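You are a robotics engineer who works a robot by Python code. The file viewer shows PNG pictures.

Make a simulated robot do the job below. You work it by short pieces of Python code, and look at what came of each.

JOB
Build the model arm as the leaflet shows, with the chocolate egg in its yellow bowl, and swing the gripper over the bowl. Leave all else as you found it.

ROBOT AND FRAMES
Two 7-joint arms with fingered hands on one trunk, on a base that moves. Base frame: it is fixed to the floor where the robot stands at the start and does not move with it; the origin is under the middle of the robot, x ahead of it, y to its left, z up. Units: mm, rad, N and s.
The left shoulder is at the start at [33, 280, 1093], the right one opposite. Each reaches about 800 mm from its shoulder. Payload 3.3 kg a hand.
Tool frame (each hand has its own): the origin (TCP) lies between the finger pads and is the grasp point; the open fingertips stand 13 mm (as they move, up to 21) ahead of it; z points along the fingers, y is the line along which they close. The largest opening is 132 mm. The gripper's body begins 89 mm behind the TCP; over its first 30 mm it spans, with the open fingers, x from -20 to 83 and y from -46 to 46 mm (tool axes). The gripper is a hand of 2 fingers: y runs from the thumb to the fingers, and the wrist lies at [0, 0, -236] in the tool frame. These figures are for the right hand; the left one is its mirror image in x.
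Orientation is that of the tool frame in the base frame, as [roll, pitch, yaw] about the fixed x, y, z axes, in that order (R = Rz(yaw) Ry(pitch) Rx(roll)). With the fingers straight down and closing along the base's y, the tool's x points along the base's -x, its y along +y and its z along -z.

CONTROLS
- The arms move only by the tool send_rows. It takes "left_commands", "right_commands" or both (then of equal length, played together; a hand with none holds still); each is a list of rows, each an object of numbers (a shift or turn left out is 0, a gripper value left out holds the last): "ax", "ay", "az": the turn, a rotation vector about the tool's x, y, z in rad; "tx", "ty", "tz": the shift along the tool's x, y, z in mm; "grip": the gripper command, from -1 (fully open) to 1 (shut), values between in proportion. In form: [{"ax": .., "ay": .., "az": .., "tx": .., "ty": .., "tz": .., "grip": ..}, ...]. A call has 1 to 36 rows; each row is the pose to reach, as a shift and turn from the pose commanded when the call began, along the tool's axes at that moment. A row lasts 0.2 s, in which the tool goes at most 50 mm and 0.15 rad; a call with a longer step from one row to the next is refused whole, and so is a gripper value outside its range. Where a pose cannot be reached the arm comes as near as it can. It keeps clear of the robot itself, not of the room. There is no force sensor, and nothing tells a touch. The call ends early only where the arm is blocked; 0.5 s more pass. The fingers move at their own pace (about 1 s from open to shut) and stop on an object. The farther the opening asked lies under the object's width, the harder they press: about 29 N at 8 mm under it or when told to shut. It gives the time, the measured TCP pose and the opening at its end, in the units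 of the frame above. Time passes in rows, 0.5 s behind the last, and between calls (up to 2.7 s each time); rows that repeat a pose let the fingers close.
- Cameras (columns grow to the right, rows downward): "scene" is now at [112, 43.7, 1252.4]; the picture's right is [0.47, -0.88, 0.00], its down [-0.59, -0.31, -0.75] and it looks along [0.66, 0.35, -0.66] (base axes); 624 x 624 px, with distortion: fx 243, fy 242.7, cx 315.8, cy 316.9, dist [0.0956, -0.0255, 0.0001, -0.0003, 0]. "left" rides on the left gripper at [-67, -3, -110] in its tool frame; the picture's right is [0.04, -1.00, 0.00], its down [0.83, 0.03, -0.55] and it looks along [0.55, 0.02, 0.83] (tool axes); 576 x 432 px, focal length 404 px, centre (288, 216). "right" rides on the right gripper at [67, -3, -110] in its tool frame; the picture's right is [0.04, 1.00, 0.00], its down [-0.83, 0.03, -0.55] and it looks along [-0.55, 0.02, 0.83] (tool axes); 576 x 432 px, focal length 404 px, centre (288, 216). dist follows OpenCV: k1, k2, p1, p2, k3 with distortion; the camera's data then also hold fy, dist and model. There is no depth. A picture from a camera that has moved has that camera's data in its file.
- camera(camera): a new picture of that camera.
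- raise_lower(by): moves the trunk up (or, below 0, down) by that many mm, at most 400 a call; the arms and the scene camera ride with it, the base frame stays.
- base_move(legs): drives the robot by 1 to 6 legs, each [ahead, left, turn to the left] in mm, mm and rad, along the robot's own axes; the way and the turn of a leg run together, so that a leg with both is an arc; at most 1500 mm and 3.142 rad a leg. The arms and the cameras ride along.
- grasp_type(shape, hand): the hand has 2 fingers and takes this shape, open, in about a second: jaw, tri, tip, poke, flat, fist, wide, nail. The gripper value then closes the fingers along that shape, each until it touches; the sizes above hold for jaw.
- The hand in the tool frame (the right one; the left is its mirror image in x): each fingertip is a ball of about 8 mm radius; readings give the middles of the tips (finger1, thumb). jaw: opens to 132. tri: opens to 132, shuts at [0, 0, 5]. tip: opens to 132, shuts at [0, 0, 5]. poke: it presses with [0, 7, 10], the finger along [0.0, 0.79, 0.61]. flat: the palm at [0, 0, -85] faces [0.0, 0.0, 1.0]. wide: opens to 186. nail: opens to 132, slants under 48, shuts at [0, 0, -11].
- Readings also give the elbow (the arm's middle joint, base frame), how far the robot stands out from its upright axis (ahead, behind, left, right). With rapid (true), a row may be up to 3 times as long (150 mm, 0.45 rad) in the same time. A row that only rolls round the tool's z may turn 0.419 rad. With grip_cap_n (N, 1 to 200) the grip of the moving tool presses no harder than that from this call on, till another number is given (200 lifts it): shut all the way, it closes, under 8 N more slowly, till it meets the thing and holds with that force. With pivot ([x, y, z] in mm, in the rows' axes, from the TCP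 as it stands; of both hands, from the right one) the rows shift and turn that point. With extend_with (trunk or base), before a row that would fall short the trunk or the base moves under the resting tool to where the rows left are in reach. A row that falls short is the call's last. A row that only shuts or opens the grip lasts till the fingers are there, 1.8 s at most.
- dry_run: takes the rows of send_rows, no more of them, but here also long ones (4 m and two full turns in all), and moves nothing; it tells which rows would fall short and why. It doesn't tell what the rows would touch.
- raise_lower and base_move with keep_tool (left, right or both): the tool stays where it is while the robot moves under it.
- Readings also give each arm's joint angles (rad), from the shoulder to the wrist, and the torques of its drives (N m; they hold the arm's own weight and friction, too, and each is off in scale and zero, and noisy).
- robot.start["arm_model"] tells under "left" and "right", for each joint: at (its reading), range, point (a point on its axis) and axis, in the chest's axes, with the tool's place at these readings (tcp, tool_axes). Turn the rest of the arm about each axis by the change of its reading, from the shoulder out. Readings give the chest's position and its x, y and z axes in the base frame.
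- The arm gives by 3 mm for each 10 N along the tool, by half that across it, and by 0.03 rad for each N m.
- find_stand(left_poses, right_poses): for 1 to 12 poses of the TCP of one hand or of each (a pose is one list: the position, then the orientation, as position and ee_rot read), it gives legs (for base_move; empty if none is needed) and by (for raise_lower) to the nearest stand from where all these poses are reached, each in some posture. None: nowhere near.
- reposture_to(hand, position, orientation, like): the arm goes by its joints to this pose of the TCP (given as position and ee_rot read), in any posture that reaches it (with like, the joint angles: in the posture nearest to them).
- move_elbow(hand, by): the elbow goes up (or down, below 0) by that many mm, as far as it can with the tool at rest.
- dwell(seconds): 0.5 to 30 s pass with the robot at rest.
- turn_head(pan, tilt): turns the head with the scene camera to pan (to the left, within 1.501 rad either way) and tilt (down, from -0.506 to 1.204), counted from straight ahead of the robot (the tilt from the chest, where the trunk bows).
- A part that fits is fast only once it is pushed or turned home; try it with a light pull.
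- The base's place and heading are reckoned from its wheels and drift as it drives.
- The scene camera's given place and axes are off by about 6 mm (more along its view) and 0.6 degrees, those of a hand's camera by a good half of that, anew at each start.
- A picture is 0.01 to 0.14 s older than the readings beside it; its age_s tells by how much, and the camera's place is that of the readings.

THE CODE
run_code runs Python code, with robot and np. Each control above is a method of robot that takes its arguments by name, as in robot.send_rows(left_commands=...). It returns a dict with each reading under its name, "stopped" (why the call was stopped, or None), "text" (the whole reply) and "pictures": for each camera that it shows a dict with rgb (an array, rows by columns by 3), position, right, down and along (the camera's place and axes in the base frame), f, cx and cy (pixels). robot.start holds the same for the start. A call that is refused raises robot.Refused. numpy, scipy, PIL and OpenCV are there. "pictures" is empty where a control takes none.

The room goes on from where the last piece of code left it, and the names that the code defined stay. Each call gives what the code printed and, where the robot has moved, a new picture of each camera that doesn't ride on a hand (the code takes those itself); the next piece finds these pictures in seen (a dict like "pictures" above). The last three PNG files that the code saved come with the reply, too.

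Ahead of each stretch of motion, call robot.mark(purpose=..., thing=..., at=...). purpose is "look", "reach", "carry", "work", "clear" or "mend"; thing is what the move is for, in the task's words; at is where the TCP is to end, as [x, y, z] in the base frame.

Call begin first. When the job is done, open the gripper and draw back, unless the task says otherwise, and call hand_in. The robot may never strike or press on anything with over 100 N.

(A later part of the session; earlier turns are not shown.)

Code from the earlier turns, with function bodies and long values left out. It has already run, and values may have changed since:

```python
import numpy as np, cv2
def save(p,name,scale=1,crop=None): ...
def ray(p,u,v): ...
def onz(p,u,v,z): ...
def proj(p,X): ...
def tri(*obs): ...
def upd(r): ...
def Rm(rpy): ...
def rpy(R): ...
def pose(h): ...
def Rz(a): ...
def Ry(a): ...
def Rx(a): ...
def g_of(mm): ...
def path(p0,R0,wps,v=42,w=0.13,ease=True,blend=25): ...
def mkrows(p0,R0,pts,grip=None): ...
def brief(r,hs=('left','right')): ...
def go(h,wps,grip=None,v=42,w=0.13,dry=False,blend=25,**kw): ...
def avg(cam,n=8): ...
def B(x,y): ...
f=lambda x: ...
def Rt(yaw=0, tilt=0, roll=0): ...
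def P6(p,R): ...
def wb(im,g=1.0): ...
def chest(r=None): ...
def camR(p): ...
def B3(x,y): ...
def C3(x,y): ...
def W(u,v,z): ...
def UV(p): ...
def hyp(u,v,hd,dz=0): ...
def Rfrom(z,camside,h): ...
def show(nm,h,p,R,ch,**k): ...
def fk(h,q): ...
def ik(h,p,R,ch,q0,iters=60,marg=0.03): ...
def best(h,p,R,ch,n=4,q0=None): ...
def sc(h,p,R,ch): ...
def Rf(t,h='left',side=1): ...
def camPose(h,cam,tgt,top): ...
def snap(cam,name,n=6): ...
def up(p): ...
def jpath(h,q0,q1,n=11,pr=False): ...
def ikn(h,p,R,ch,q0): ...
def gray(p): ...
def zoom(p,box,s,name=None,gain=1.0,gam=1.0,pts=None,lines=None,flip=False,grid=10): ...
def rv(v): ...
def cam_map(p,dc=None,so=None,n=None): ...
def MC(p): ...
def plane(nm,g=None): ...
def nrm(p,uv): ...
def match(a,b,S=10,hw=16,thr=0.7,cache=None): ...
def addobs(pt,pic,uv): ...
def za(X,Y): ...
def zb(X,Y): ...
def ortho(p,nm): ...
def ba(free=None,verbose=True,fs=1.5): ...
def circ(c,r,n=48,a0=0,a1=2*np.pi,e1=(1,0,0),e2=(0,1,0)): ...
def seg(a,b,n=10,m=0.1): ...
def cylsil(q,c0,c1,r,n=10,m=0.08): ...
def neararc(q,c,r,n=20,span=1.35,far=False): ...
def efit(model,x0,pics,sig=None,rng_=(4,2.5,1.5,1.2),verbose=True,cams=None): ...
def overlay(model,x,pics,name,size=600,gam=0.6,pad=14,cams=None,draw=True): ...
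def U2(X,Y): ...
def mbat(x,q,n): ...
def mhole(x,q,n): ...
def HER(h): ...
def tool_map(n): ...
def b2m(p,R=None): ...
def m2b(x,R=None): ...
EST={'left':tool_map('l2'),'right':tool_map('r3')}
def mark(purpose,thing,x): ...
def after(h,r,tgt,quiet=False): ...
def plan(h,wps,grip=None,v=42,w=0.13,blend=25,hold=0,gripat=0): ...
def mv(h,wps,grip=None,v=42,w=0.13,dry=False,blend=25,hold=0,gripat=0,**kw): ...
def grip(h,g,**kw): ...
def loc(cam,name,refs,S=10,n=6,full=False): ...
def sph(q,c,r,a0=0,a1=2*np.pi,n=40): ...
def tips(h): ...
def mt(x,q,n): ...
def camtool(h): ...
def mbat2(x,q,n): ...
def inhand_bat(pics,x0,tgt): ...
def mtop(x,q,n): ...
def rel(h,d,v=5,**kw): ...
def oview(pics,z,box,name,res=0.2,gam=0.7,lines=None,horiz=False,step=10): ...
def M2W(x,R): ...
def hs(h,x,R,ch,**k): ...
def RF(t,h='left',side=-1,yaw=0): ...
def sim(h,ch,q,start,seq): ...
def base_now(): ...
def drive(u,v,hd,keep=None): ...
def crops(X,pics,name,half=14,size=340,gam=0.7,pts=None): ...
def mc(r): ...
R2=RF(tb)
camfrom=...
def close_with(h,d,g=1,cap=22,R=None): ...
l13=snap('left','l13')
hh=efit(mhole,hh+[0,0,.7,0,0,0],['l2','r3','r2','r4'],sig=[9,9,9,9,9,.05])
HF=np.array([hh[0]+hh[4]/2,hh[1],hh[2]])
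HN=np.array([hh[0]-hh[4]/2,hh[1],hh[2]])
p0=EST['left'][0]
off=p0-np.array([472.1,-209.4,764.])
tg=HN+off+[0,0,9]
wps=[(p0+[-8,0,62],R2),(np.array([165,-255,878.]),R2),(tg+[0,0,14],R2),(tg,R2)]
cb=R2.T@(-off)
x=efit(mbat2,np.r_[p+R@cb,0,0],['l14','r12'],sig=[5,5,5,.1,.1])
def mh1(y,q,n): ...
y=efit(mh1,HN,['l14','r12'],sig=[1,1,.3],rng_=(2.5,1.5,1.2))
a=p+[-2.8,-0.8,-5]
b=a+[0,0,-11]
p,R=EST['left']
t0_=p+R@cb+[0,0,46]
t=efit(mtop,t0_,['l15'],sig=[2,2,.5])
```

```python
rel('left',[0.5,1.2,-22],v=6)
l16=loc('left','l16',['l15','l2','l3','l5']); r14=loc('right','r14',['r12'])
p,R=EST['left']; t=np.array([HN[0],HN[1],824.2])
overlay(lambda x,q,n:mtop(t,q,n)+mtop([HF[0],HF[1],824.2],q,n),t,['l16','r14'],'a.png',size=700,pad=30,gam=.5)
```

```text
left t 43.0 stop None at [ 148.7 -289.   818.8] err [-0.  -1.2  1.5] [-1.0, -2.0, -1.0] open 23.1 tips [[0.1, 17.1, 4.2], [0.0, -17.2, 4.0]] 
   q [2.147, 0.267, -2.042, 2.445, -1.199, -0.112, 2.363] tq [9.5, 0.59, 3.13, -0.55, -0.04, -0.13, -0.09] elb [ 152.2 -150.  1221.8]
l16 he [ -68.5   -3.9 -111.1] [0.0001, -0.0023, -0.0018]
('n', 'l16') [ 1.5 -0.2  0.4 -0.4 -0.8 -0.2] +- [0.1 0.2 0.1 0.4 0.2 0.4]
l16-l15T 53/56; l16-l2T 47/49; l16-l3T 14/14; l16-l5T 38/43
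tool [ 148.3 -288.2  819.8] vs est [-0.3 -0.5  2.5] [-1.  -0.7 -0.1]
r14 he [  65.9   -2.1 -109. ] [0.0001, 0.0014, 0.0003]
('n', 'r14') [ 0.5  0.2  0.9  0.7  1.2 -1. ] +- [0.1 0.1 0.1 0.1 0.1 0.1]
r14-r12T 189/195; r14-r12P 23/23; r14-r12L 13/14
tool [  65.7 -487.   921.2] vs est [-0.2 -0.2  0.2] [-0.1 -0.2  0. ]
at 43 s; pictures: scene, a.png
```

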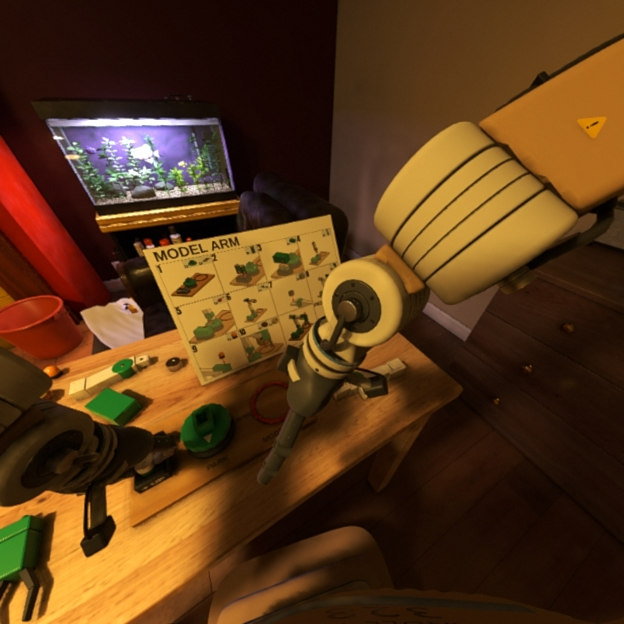

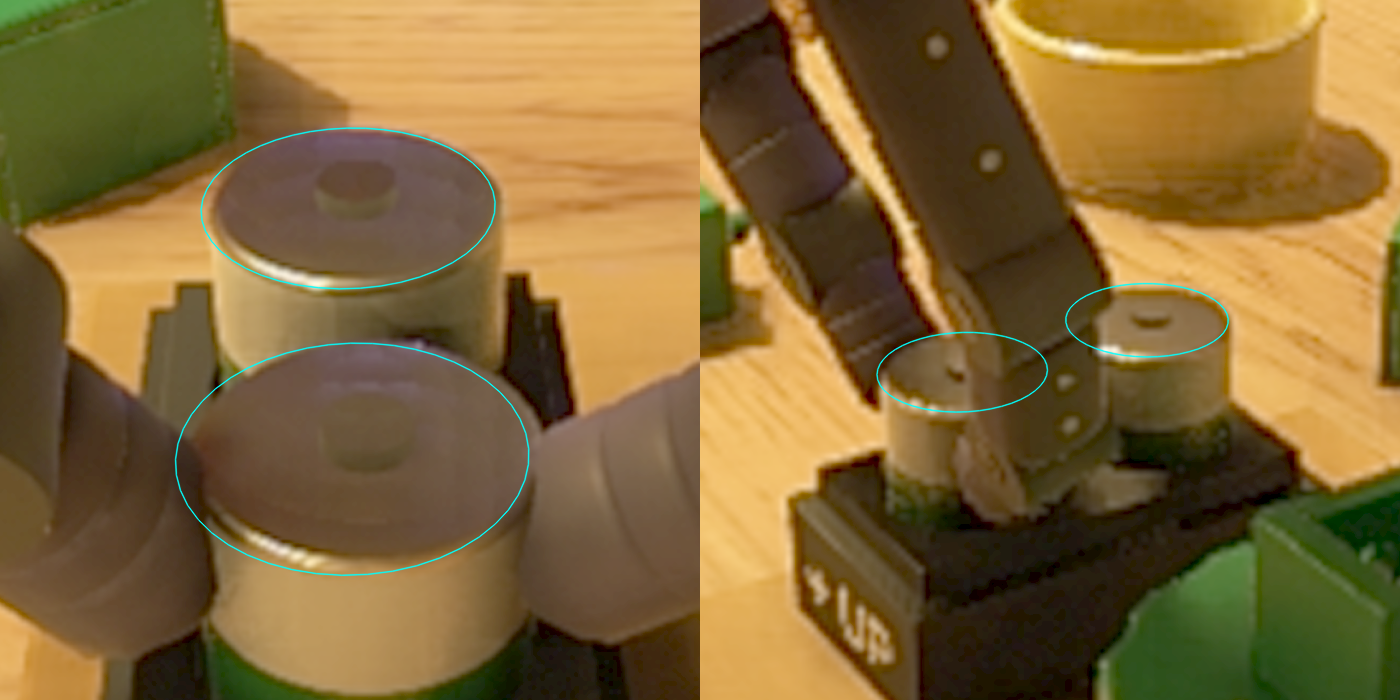

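```python
def boxedges(q,c,R,dims,n=10,skip=None):
    """visible edges of a box (centre c, axes R)"""
    h=np.array(dims)/2; o=R.T@(q['position']-np.array(c)); out=[]
    for ax in range(3):
        a,b=[i for i in range(3) if i!=ax]
        for sa in (1,-1):
            for sb in (1,-1):
                if sa*o[a]>h[a] or sb*o[b]>h[b]:
                    p0=np.zeros(3);p0[a]=sa*h[a];p0[b]=sb*h[b];p1=p0.copy();p0[ax]=-h[ax];p1[ax]=h[ax]
                    if skip and skip(ax,p0,p1): continue
                    out.append(seg(c+R@p0,c+R@p1,n,0.08))
    return out
def frozen(fn,x0):
    """keeps the set of visible edges fixed while fitting"""
    return fn
def mcov(x,q,n):
    u,v,zt,a,L,Wd,H=x; return boxedges(q,np.array([u,v,zt-H/2]),Rz(a),(L,Wd,H))
cv=efit(mcov,[316,-229,795,0.66,76,42,32],['l2','l5','l14','r12'],sig=[5,5,3,.1,3,3,3])
overlay(mcov,cv,['l2','l5','l14','r12'],'a.png',size=500)
def mlip(x,q,n):
    u,v,zt,a,L,Wd,zs,L2,W2=x; top=lambda ax,p0,p1:not(p0[2]>0 and p1[2]>0)
    o=boxedges(q,np.array([u,v,zt-2]),Rz(a),(L,Wd,4),skip=top)
    loc_=q['position']-[u,v,0]
    def sk(ax,p0,p1):
        if ax==2: return False
        b=1-ax
        return p0[b]*loc_[b]<0 or abs(loc_[b])<30
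    return o+boxedges(q,np.array([u,v,(zs+777)/2]),Rz(a),(L2,W2,zs-777),skip=sk)
lp=efit(mlip,[166.6,-287.8,804.1,0,69,36,799,76,42],['l2','r3','l5'],sig=[1,1,.5,.02,3,3,3,3,3],rng_=(2.5,1.5,1.2))
overlay(mlip,lp,['l2','r3'],'b.png',size=700,gam=.45)
```

```text
fit [313.998, -228.943, 795.457, 0.671, 74.614, 43.063, 32.404] sd [0.08, 0.04, 0.06, 0.0, 0.1, 0.07, 0.09] rms 0.62
fit [166.767, -287.886, 803.848, 0.003, 67.815, 36.374, 798.148, 75.158, 42.624] sd [0.05, 0.03, 0.07, 0.0, 0.1, 0.07, 0.13, 0.13, 0.13] rms 0.62
at 43 s; pictures: a.png, b.png
```

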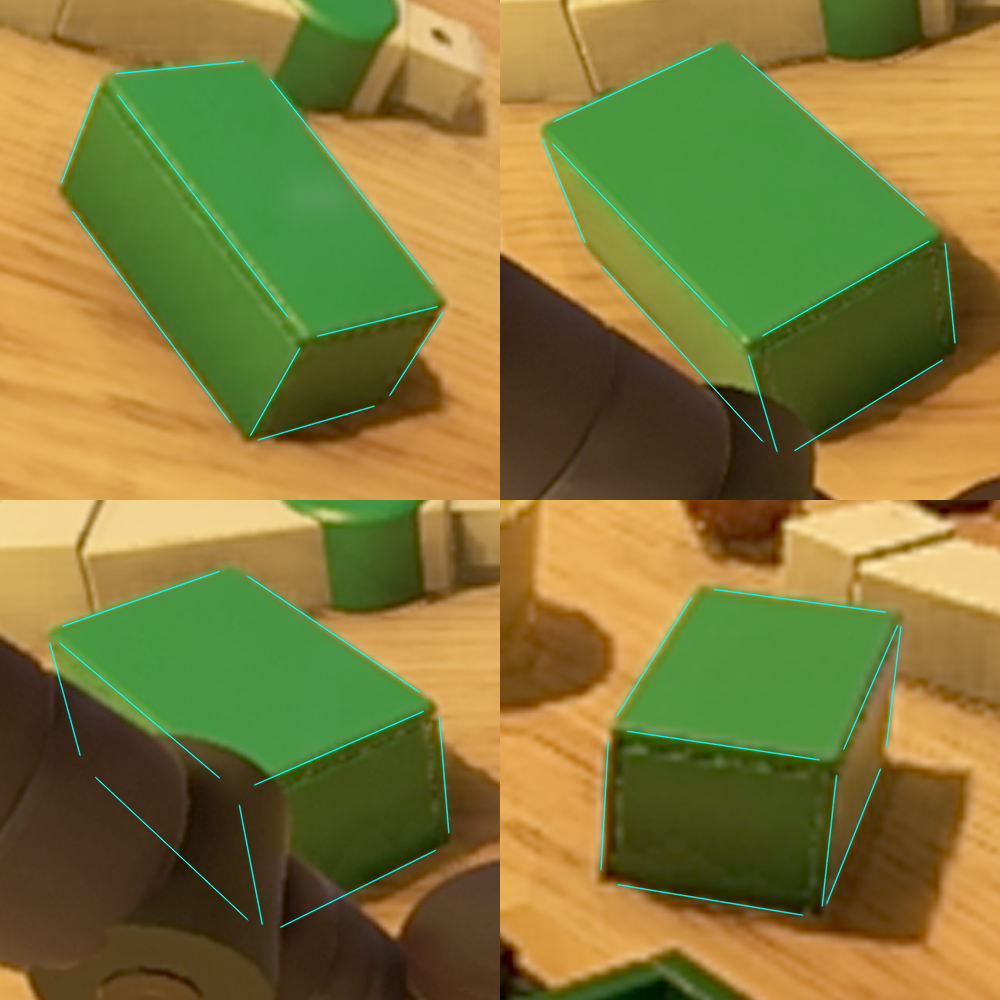

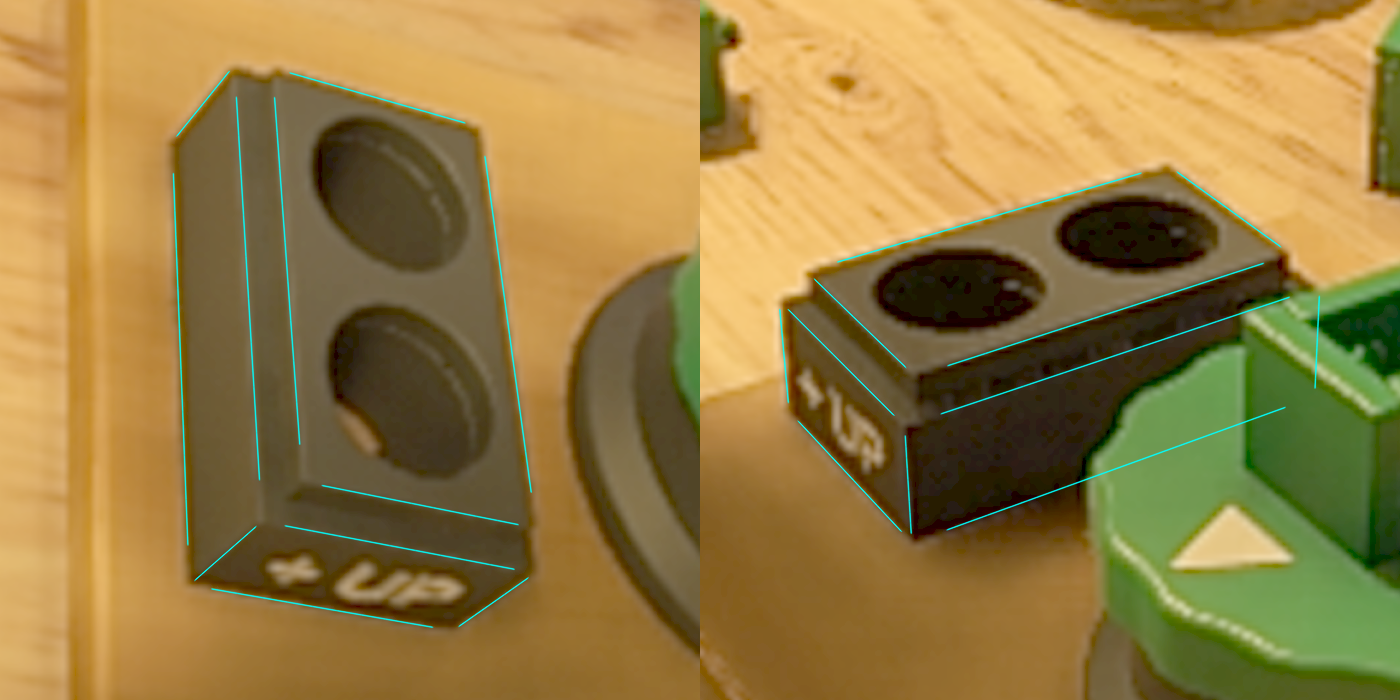

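```python
def release(h,g,d=(0,0,0),n=2):
    p,R=EST[h]; rows=mkrows(p,R,[(p+np.array(d,float),R)]*n,g)
    r=upd(robot.send_rows(**{h+'_commands':rows})); after(h,r,(p,R)); return r
mark('clear','second battery',EST['left'][0]+[0,0,45])
release('left',g_of(42),(0,0,3))
p,R=EST['left']; R3=RF(0,yaw=cv[3]); tg=np.array([cv[0],cv[1],cv[2]-4.5])
wps=[(p+[0,0,45],R),(tg+[-10,-5,55],R3),(tg,R3)]
if mv('left',wps,dry=True,v=38,blend=18):
    mark('reach','battery cover',tg); mv('left',wps,v=38,blend=18,grip=g_of(68),gripat=.2)
    l17=snap('left','l17'); r15=loc('right','r15',['r12'])
    cams={'l17':camfrom('left',*EST['left'],l17['rgb'])}
    x=efit(mcov,cv,['l17'],sig=[5,5,1,.02,.01,.01,.01],cams=cams,rng_=(12,6,3,1.5)); print('cover - expected',x[:3]-cv[:3],x[3]-cv[3])
    overlay(mcov,x,['l17'],'a.png',cams=cams,pad=60,size=800); save(up(r15),'b.png',2)
```

```text
left t 43.9 stop None at [ 148.2 -288.2  821. ] err [-0.2  0.   1.2] [0.0, 1.0, -1.0] open 42.0 tips [[-0.3, 28.0, 5.0], [0.3, -27.5, 3.7]] 
   q [2.149, 0.267, -2.039, 2.445, -1.199, -0.108, 2.365] tq [10.57, -0.07, 3.92, -0.83, -0.39, -0.03, -0.04] elb [ 154.9 -151.3 1222.5]
10 every row is in reach
left t 47.1 stop None at [ 312.5 -228.6  792. ] err [-1.5  0.4  1. ] [0.0, 4.0, -2.0] open 68.0 tips [[0.3, 41.4, 5.0], [-0.2, -41.6, 4.8]] 
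   q [1.974, 0.492, -2.215, 1.463, -1.126, 0.347, 1.892] tq [15.09, -1.38, 4.86, -1.71, -0.07, 0.11, -0.04] elb [ 173.1  -85.8 1167.8]
l17 he [ -67.5   -3.1 -109.1] [-0.0014, 0.001, 0.0026]
r15 he [  65.8   -1.9 -108.9] [0.002, 0.0019, 0.0005]
('n', 'r15') [ 0.5  0.   0.7  1.1  1.1 -0.8] +- [0.1 0.1 0.1 0.2 0.1 0.2]
r15-r12T 133/139; r15-r12P 15/20; r15-r12L 14/15
tool [  66.  -486.7  921. ] vs est [ 0.4  0.3 -0.2] [0.2 0.4 0.1]
fit [316.74, -229.655, 794.937, 0.675, 74.615, 43.061, 32.405] sd [0.03, 0.03, 0.07, 0.0, 0.01, 0.01, 0.01] rms 0.83
cover - expected [ 2.7 -0.7 -0.5] 0.004362294382603715
at 47 s; pictures: scene, a.png, b.png
```

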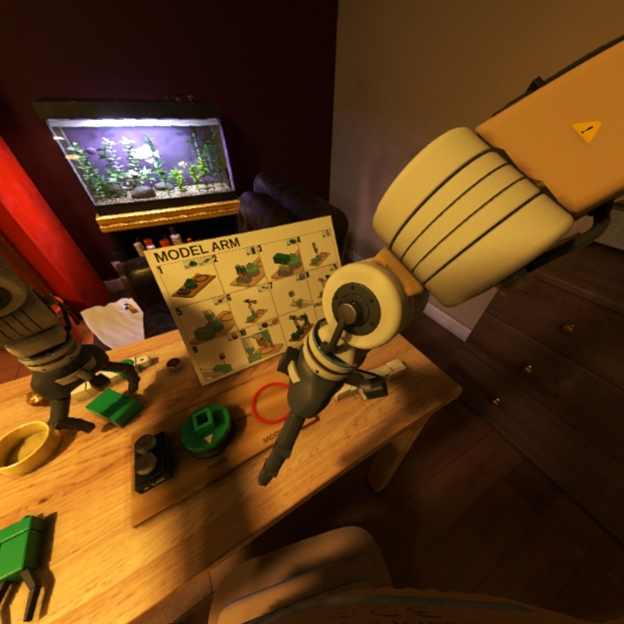

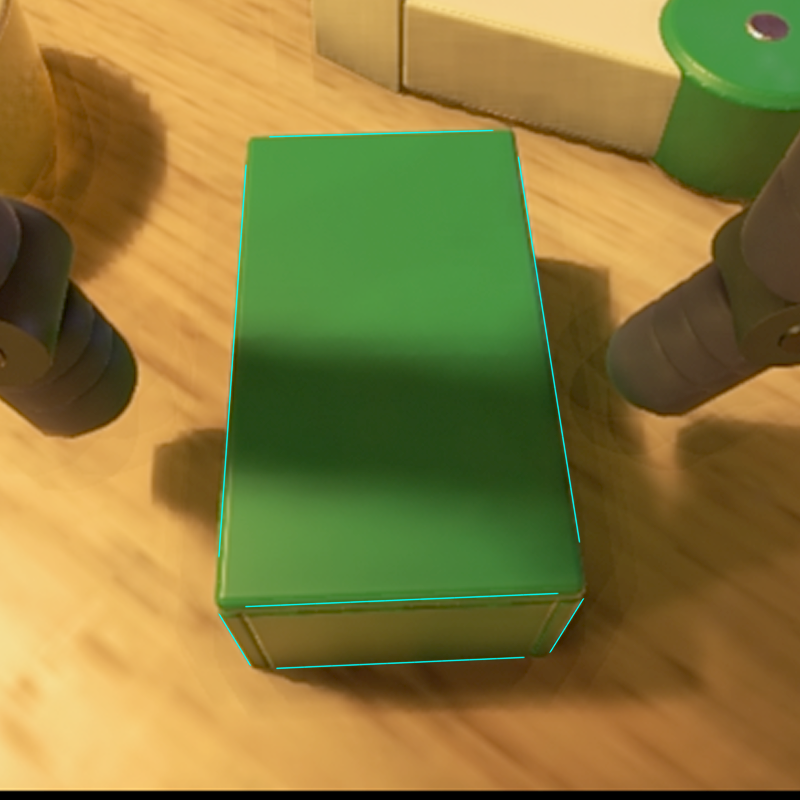

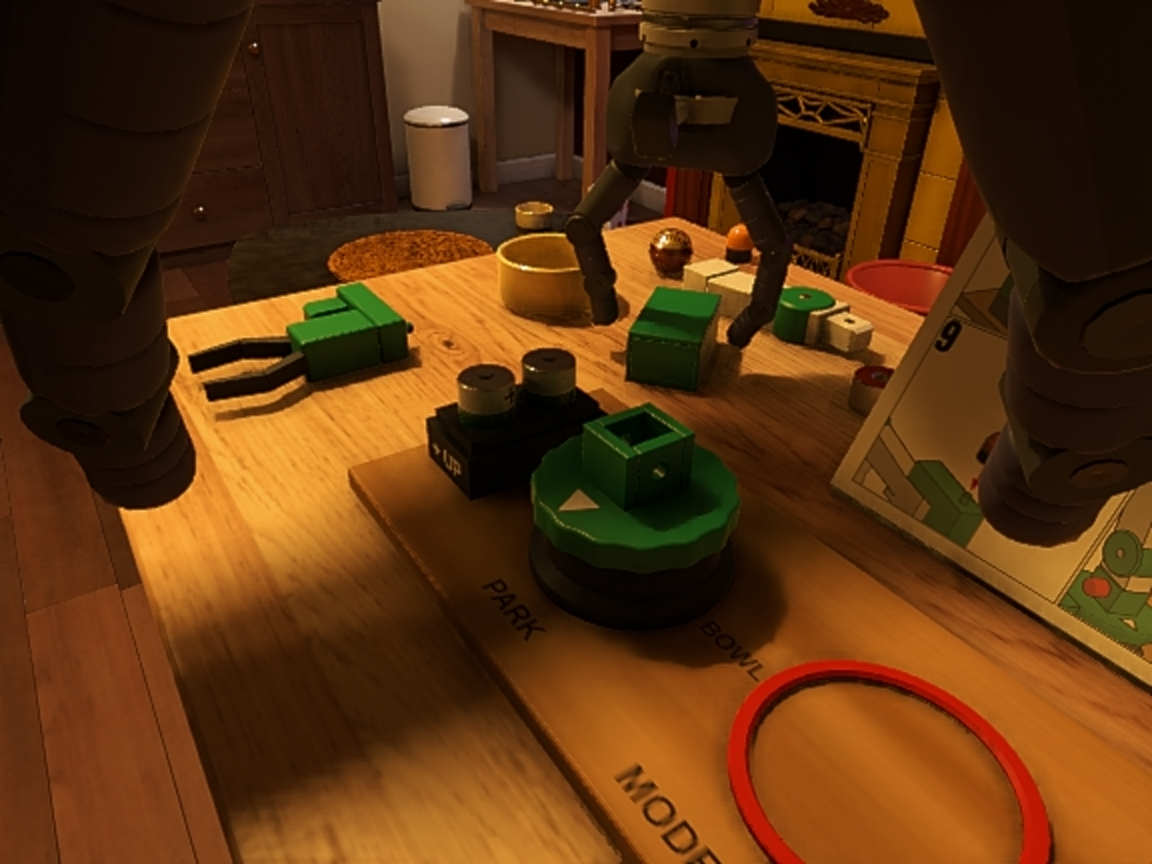

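```python
close_with('left',[2.6,-0.7,-0.5],cap=26)
p,R=EST['left']; R4=RF(0,yaw=lp[3]-0.003); tg=np.array([lp[0],lp[1],831+28.])
wps=[(p+[0,0,60],R),(tg+[25,12,14],R4),(tg,R4)]
if mv('left',wps,dry=True,v=36,blend=18):
    mark('carry','battery cover',tg); mv('left',wps,v=36,blend=18)
    l18=loc('left','l18',['l2','l3','l5','l14'],S=14); r16=loc('right','r16',['r12','r15'])
    def mcov2(x,q,n): return boxedges(q,np.array(x[:3]),rv(x[3:6]),cv[4:7])
    p,R=EST['left']
    x=efit(mcov2,np.r_[p+[0,0,4.5-16.2],0,0,0],['l18','r16'],sig=[3,3,3,.03,.03,.03],rng_=(8,4,2,1.5))
    print('cover - lip',x[:2]-lp[:2],'bottom',x[2]-16.2,'in tool',R.T@(x[:3]-p))
    overlay(mcov2,x,['l18','r16'],'a.png',size=750,pad=50,gam=.55)
```

```text
left t 49.1 stop None at [ 315.4 -228.2  792.8] err [-1.2  1.4  2.3] [0.0, 4.0, -4.0] open 38.9 tips [[0.0, 28.4, 4.9], [0.5, -26.3, 3.4]] 
   q [1.974, 0.487, -2.217, 1.449, -1.126, 0.354, 1.883] tq [14.97, -1.01, 4.97, -1.73, -0.03, 0.07, 0.01] elb [ 173.9  -89.2 1166.5]
9 every row is in reach
left t 51.9 stop None at [ 163.  -287.8  860.8] err [-3.8  0.1  1.8] [-1.0, 2.0, -6.0] open 38.9 tips [[0.0, 28.4, 4.9], [0.5, -26.3, 3.4]] 
   q [2.196, 0.473, -1.986, 2.147, -1.182, 0.337, 1.906] tq [11.36, -0.07, 4.65, -1.47, -0.05, 0.06, -0.05] elb [ 147.4  -86.8 1225.5]
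l18 he [ -67.2   -3.6 -108.9] [0.001, -0.001, -0.003]
('n', 'l18') [ 0.8 -0.7 -0.1 -0.5 -0.6  0.4] +- [0.1 0.2 0.1 0.5 0.3 0.3]
l18-l2T 49/55; l18-l3T 18/18; l18-l5T 49/59; l18-l14T 44/50
tool [ 163.6 -287.6  859.6] vs est [-3.2  0.3  0.6] [ 0.2  1.8 -2.9]
r16 he [  65.9   -1.9 -109. ] [0.0019, 0.0018, 0.0004]
('n', 'r16') [ 0.5  0.1  0.8  1.   1.  -1. ] +- [0.  0.1 0.  0.1 0.1 0.1]
r16-r12T 142/151; r16-r12P 18/18; r16-r12L 12/12; r16-r15T 113/119; r16-r15P 21/25; r16-r15L 9/10
tool [  65.9 -486.9  921. ] vs est [-0.2 -0.2  0. ] [ 0.1 -0.  -0. ]
fit [163.638, -288.668, 847.66, -0.004, 0.003, 0.001] sd [0.03, 0.03, 0.06, 0.0, 0.0, 0.0] rms 0.84
cover - lip [-3.1 -0.8] bottom 831.4601323397337 in tool [ 0.1  1.1 12. ]
at 52 s; pictures: scene, a.png
```

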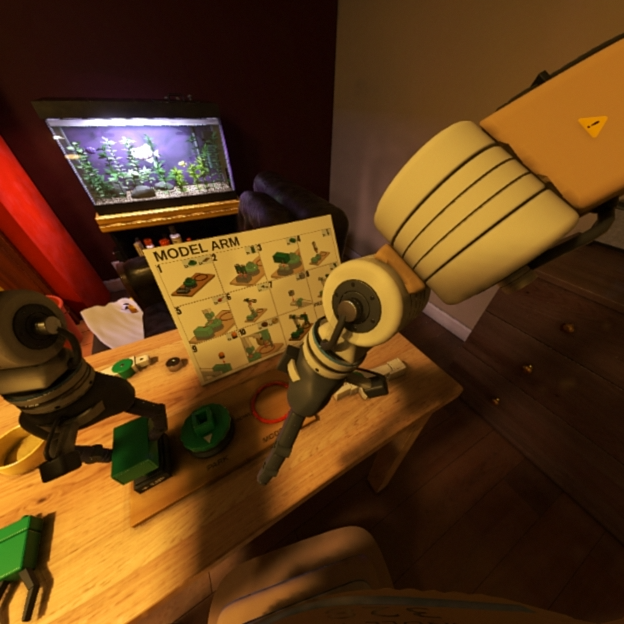

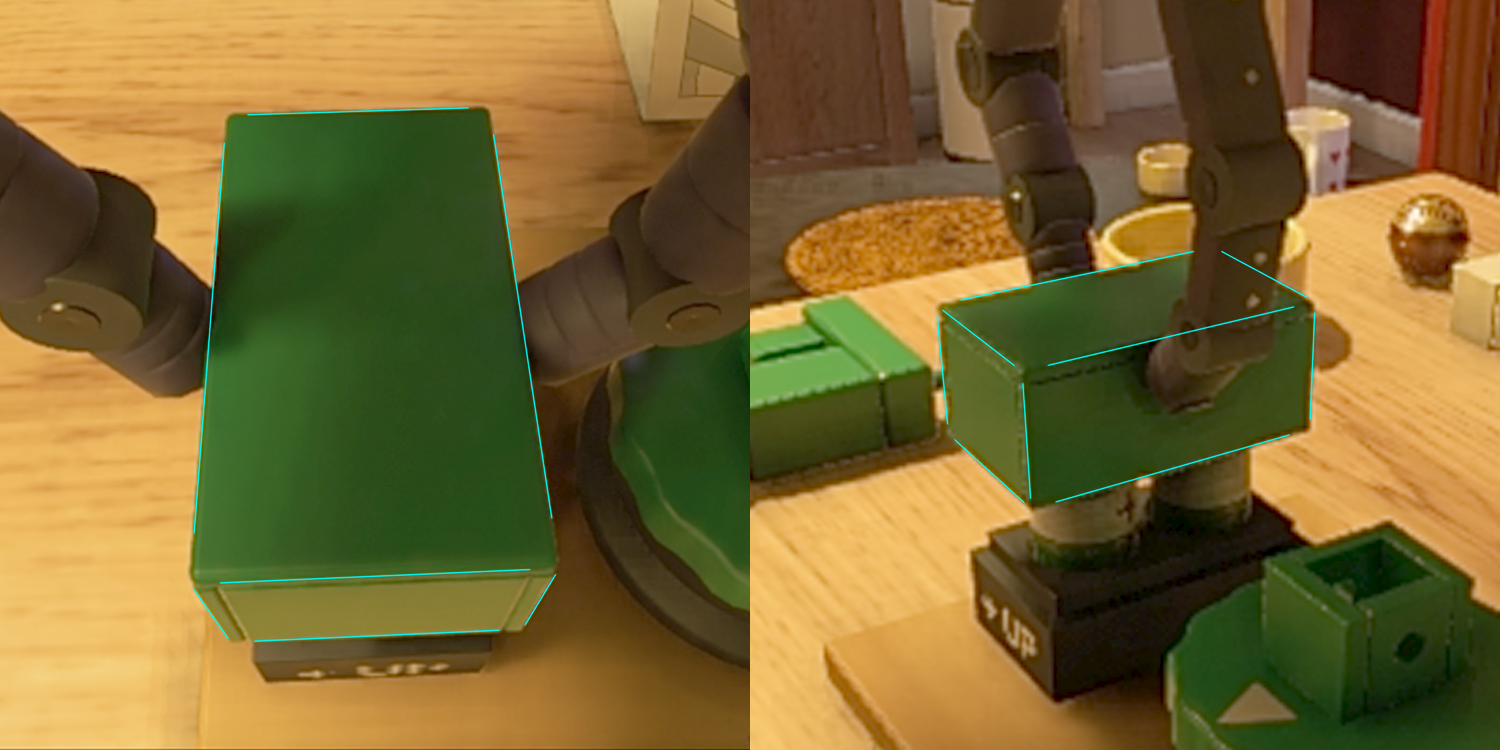

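```python
cin=R.T@(x[:3]-p)
def mpose(h,part,goal,via=None,**kw):
    """move so that the held part (c,Rp) comes to goal (c,Rp)"""
    p,R=EST[h]; wp=[]
    for g in (via or [])+[goal]:
        D=g[1]@part[1].T; wp.append((np.array(g[0])+D@(p-part[0]),D@R))
    return mv(h,wp,**kw)
G0=Rz(lp[3]); c=np.array([lp[0],lp[1],806+16.2])
mark('carry','battery cover',c+[0,0,12])
mpose('left',(x[:3],rv(x[3:6])),(c,G0),via=[(c+[0,0,18],G0)],v=9,blend=0)
l19=loc('left','l19',['l18','l2','l5','l14']); r17=loc('right','r17',['r12','r16'])
p,R=EST['left']
x=efit(mcov2,np.r_[p+R@cin,0,0,0],['l19','r17'],sig=[3,3,3,.03,.03,.03],rng_=(3,2,1.5))
print('cover - lip',x[:2]-lp[:2],'bottom',x[2]-16.2,'in tool',R.T@(x[:3]-p))
overlay(lambda x,q,n:mcov2(x,q,n)+(mlip(lp,q,n)[4:] if n[0]=='r' else []),x,['l19','r17'],'a.png',size=750,pad=30,gam=.5)
```

```text
left t 53.0 stop None at [ 167.  -287.8  834.3] err [ 0.4 -0.9  0.1] [-3.0, 3.0, -5.0] open 38.9 tips [[0.0, 28.4, 4.9], [0.5, -26.3, 3.4]] 
   q [2.128, 0.468, -2.016, 2.131, -1.164, 0.26, 1.888] tq [12.14, -0.15, 5.01, -1.06, 0.05, 0.02, 0.03] elb [ 157.8  -92.9 1210.1]
l19 he [ -67.1   -3.7 -110.8] [-0.0006, -0.0005, -0.0035]
('n', 'l19') [ 0.2  0.4 -0.8 -0.3  0.5 -0.8] +- [0.1 0.2 0.1 0.4 0.4 0.4]
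l19-l18T 70/72; l19-l2T 42/44; l19-l5T 38/39; l19-l14T 35/35
tool [ 167.1 -286.5  834.2] vs est [0.4 0.3 0.1] [-3.5  3.1 -2.9]
r17 he [  65.8   -1.9 -108.9] [0.0019, 0.0018, 0.0005]
('n', 'r17') [ 0.5  0.   0.7  1.1  1.1 -0.9] +- [0.  0.1 0.  0.1 0.1 0.1]
r17-r12T 141/148; r17-r12P 17/18; r17-r12L 11/12; r17-r16T 200/202; r17-r16P 28/29; r17-r16L 12/12
tool [  65.9 -486.9  921. ] vs est [ 0.1 -0.  -0. ] [0.1 0.1 0.1]
fit [167.183, -287.579, 822.224, -0.004, 0.003, 0.001] sd [0.03, 0.03, 0.06, 0.0, 0.0, 0.0] rms 0.89
cover - lip [0.4 0.3] bottom 806.0239043968352 in tool [ 0.1  1.1 12. ]
at 53 s; pictures: scene, a.png
```

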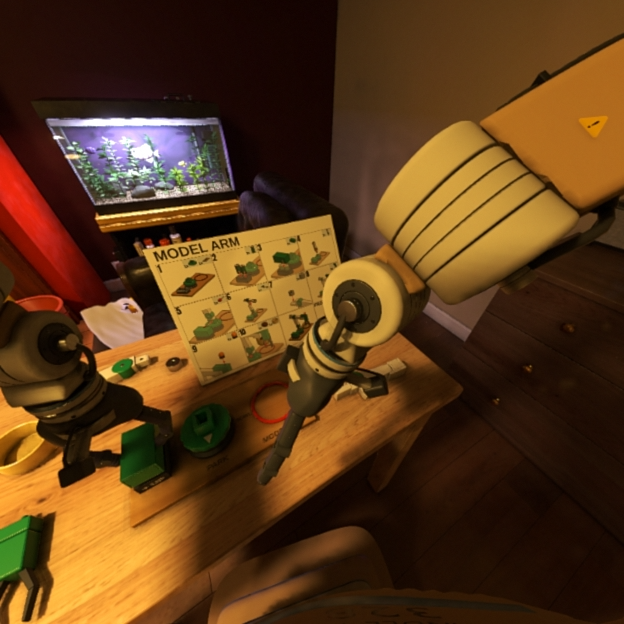

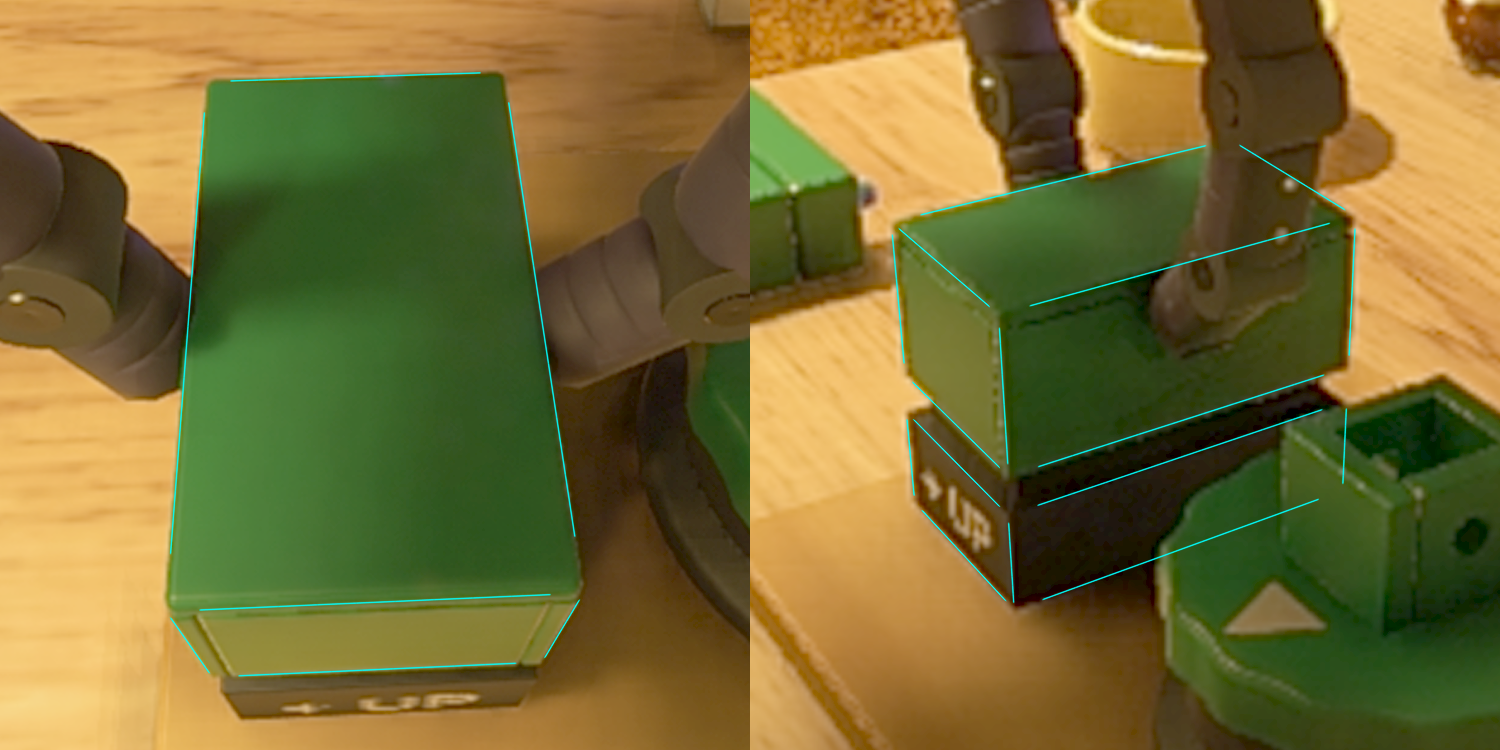

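```python
mark('work','battery cover',EST['left'][0]+[0,0,-8])
rel('left',[-0.3,-0.3,-11.5],v=4)
def chk_cover(ln,rn):
    global x
    loc('left',ln,['l19','l2','l5','l14']); loc('right',rn,['r12','r16'])
    p,R=EST['left']
    x=efit(mcov2,np.r_[p+R@cin,0,0,0],[ln,rn],sig=[3,3,3,.03,.03,.03],rng_=(4,2,1.5))
    print('cover - lip',x[:2]-lp[:2],'bottom',x[2]-16.2,'in tool',R.T@(x[:3]-p))
    overlay(mcov2,x,[ln,rn],'a.png',size=750,pad=30,gam=.5,draw=False)
chk_cover('l20','r18')
```

```text
left t 54.0 stop None at [ 166.9 -287.6  827.5] err [ 0.1 -0.8  4.8] [-2.0, -0.0, -2.0] open 39.2 tips [[0.0, 28.4, 4.9], [0.5, -26.3, 3.4]] 
   q [2.103, 0.464, -2.025, 2.122, -1.157, 0.236, 1.881] tq [9.18, -0.96, 2.91, -1.68, -0.08, -0.95, 0.02] elb [ 163.7  -91.5 1205.6]
l20 he [ -67.1   -4.3 -109.6] [0.0004, 0.0, -0.0026]
('n', 'l20') [-0.2 -0.6 -0.6 -0.   0.4 -0.5] +- [0.1 0.1 0.1 0.4 0.4 0.4]
l20-l19T 79/81; l20-l2T 37/39; l20-l5T 35/36; l20-l14T 31/31
tool [ 166.6 -286.8  826.5] vs est [-0.2  0.1  3.8] [-1.  -0.5 -0.7]
r18 he [  65.9   -2.1 -108.9] [0.0003, 0.0009, 0.0001]
('n', 'r18') [ 0.3  0.1  0.8  0.9  0.9 -1. ] +- [0.1 0.1 0.1 0.1 0.1 0.1]
r18-r12T 120/146; r18-r12P 16/18; r18-r12L 11/12; r18-r16T 160/191; r18-r16P 26/28; r18-r16L 12/12
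tool [  65.1 -487.   921.3] vs est [-0.9 -0.1  0.3] [ 0.1 -1.  -0. ]
fit [166.523, -287.902, 815.307, -0.003, -0.004, 0.002] sd [0.03, 0.03, 0.06, 0.0, 0.0, 0.0] rms 0.85
cover - lip [-0.2 -0. ] bottom 799.1068024139832 in tool [-0.1  1.1 11.2]
at 54 s; pictures: scene, a.png
```

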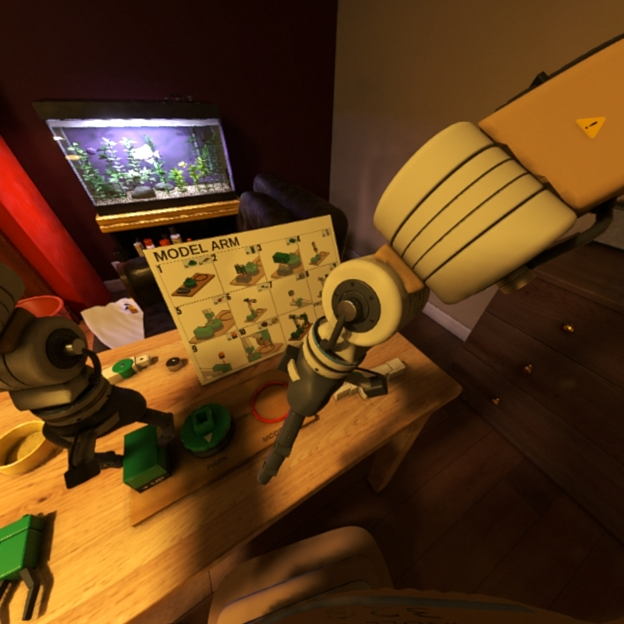

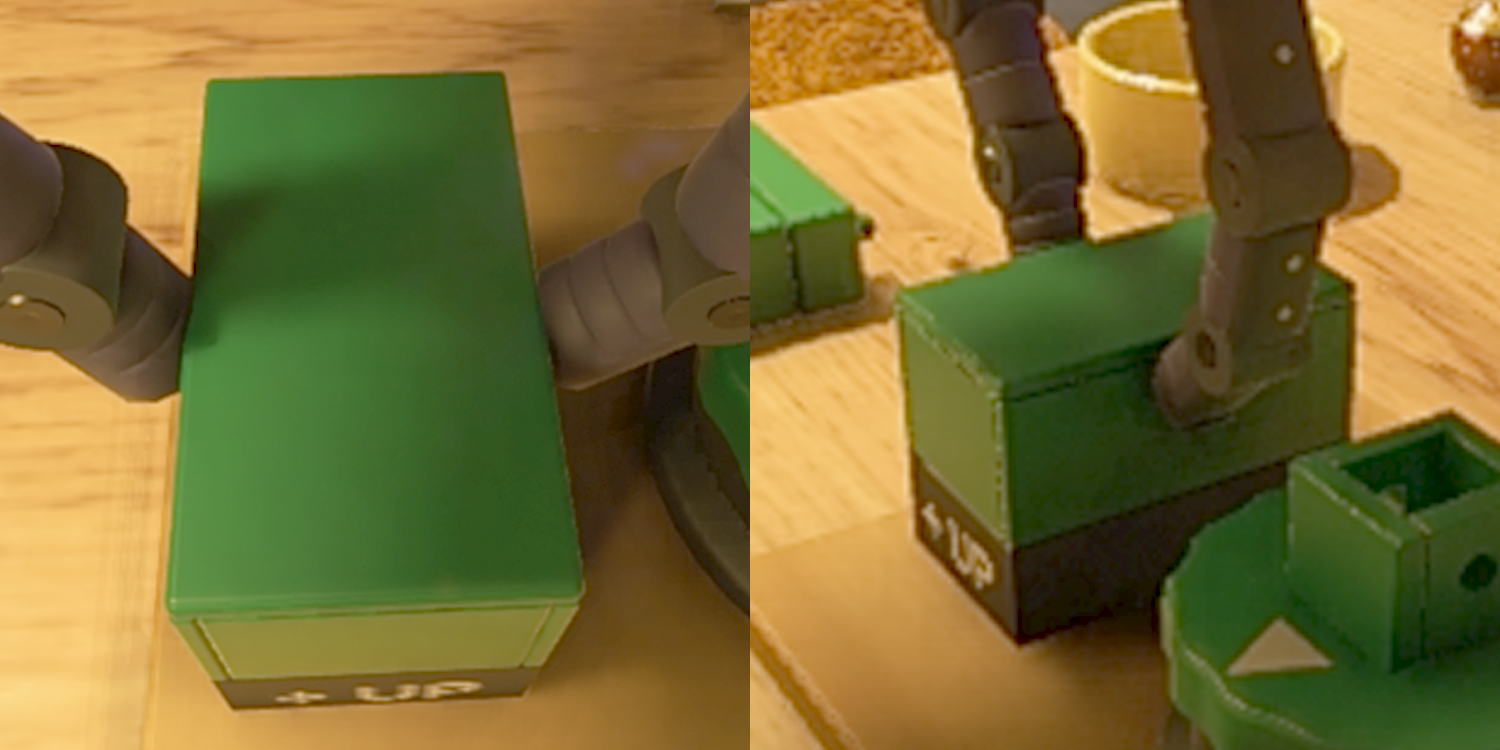

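```python
rel('left',[0,0,-4],v=3)
chk_cover('l21','r19')
```

```text
left t 54.8 stop None at [ 167.8 -287.5  824.9] err [ 1.1 -0.8  2.4] [2.0, 0.0, -1.0] open 39.8 tips [[-0.2, 26.1, 4.4], [0.5, -26.3, 3.4]] 
   q [2.098, 0.461, -2.026, 2.115, -1.159, 0.236, 1.878] tq [7.54, -1.06, 1.47, -2.3, 0.28, -1.48, -0.07] elb [ 161.7  -95.6 1204. ]
l21 he [ -68.1   -2.2 -111.5] [0.0005, 0.0001, -0.0024]
('n', 'l21') [ 0.2  0.8 -0.8 -0.4  0.8 -0. ] +- [0.1 0.2 0.1 0.4 0.4 0.4]
l21-l19T 74/77; l21-l2T 35/37; l21-l5T 35/35; l21-l14T 30/30
tool [ 166.8 -287.3  825.6] vs est [ 0.2 -0.6  3. ] [1.8 0.3 0.2]
r19 he [  67.    -3.1 -110.4] [0.0014, 0.0017, 0.0024]
('n', 'r19') [0.  0.8 0.3 1.6 0.7 1.4] +- [0.1 0.1 0.1 0.1 0.1 0.1]
r19-r12T 134/152; r19-r12P 18/20; r19-r12L 13/13; r19-r16T 172/200; r19-r16P 27/29; r19-r16L 12/12
tool [  65.1 -487.1  921.2] vs est [ 0.  -0.1 -0.1] [0.1 0.2 0.1]
fit [166.523, -287.919, 815.369, -0.005, -0.002, 0.001] sd [0.03, 0.03, 0.06, 0.0, 0.0, 0.0] rms 0.93
cover - lip [-0.2 -0. ] bottom 799.1691802848428 in tool [-0.2  0.6 10.2]
at 55 s; pictures: scene, a.png
```

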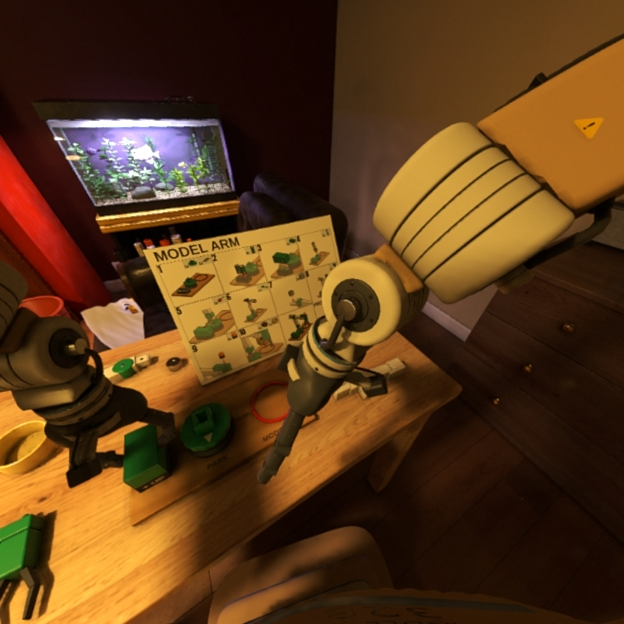

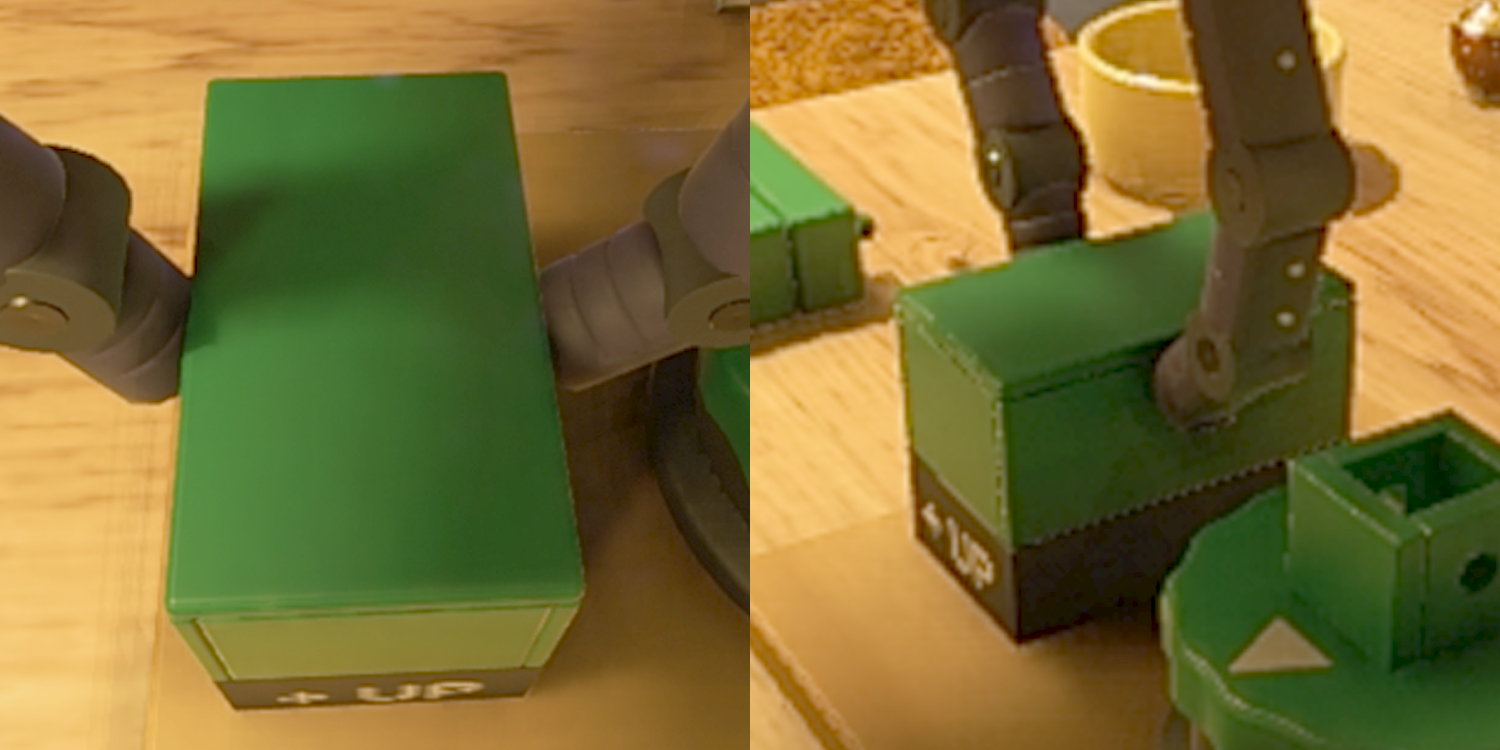

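```python
rel('left',[0,0,11],v=6)
chk_cover('l22','r20')
```

```text
left t 55.6 stop None at [ 168.9 -287.9  827.2] err [ 2.2 -0.5 -9.4] [-0.0, 3.0, 1.0] open 39.9 tips [[-0.1, 27.1, 5.0], [-0.4, -26.9, 4.3]] 
   q [2.112, 0.454, -2.044, 2.117, -1.14, 0.243, 1.881] tq [14.74, 0.44, 6.51, -2.64, -0.01, -1.11, -0.04] elb [ 159.6 -100.1 1208.6]
l22 he [ -69.    -3.2 -110.5] [-0.0002, -0.0009, 0.0004]
('n', 'l22') [ 0.7  0.4 -0.3  0.5  0.   0.1] +- [0.1 0.2 0.1 0.4 0.4 0.4]
l22-l19T 76/81; l22-l2T 35/38; l22-l5T 35/37; l22-l14T 30/30
tool [ 167.7 -287.3  827.3] vs est [-1.3  0.6  0.1] [ 0.4  0.4 -1.2]
r20 he [  66.    -1.1 -110.5] [-0.0007, 0.0006, -0.0008]
('n', 'r20') [ 0.9 -0.5  0.1  0.4 -1.5 -0.7] +- [0.1 0.1 0.  0.1 0.1 0.1]
r20-r12T 138/149; r20-r12P 7/17; r20-r12L 11/12; r20-r16T 187/197; r20-r16P 9/27; r20-r16L 11/12
tool [  66.3 -486.8  920.8] vs est [ 1.2  0.2 -0.4] [-0.1  1.1 -0.2]
fit [167.427, -287.81, 815.399, -0.003, -0.004, -0.002] sd [0.03, 0.03, 0.06, 0.0, 0.0, 0.0] rms 0.87
cover - lip [0.7 0.1] bottom 799.1987273666489 in tool [-0.2  0.5 11.9]
at 56 s; pictures: scene, a.png
```

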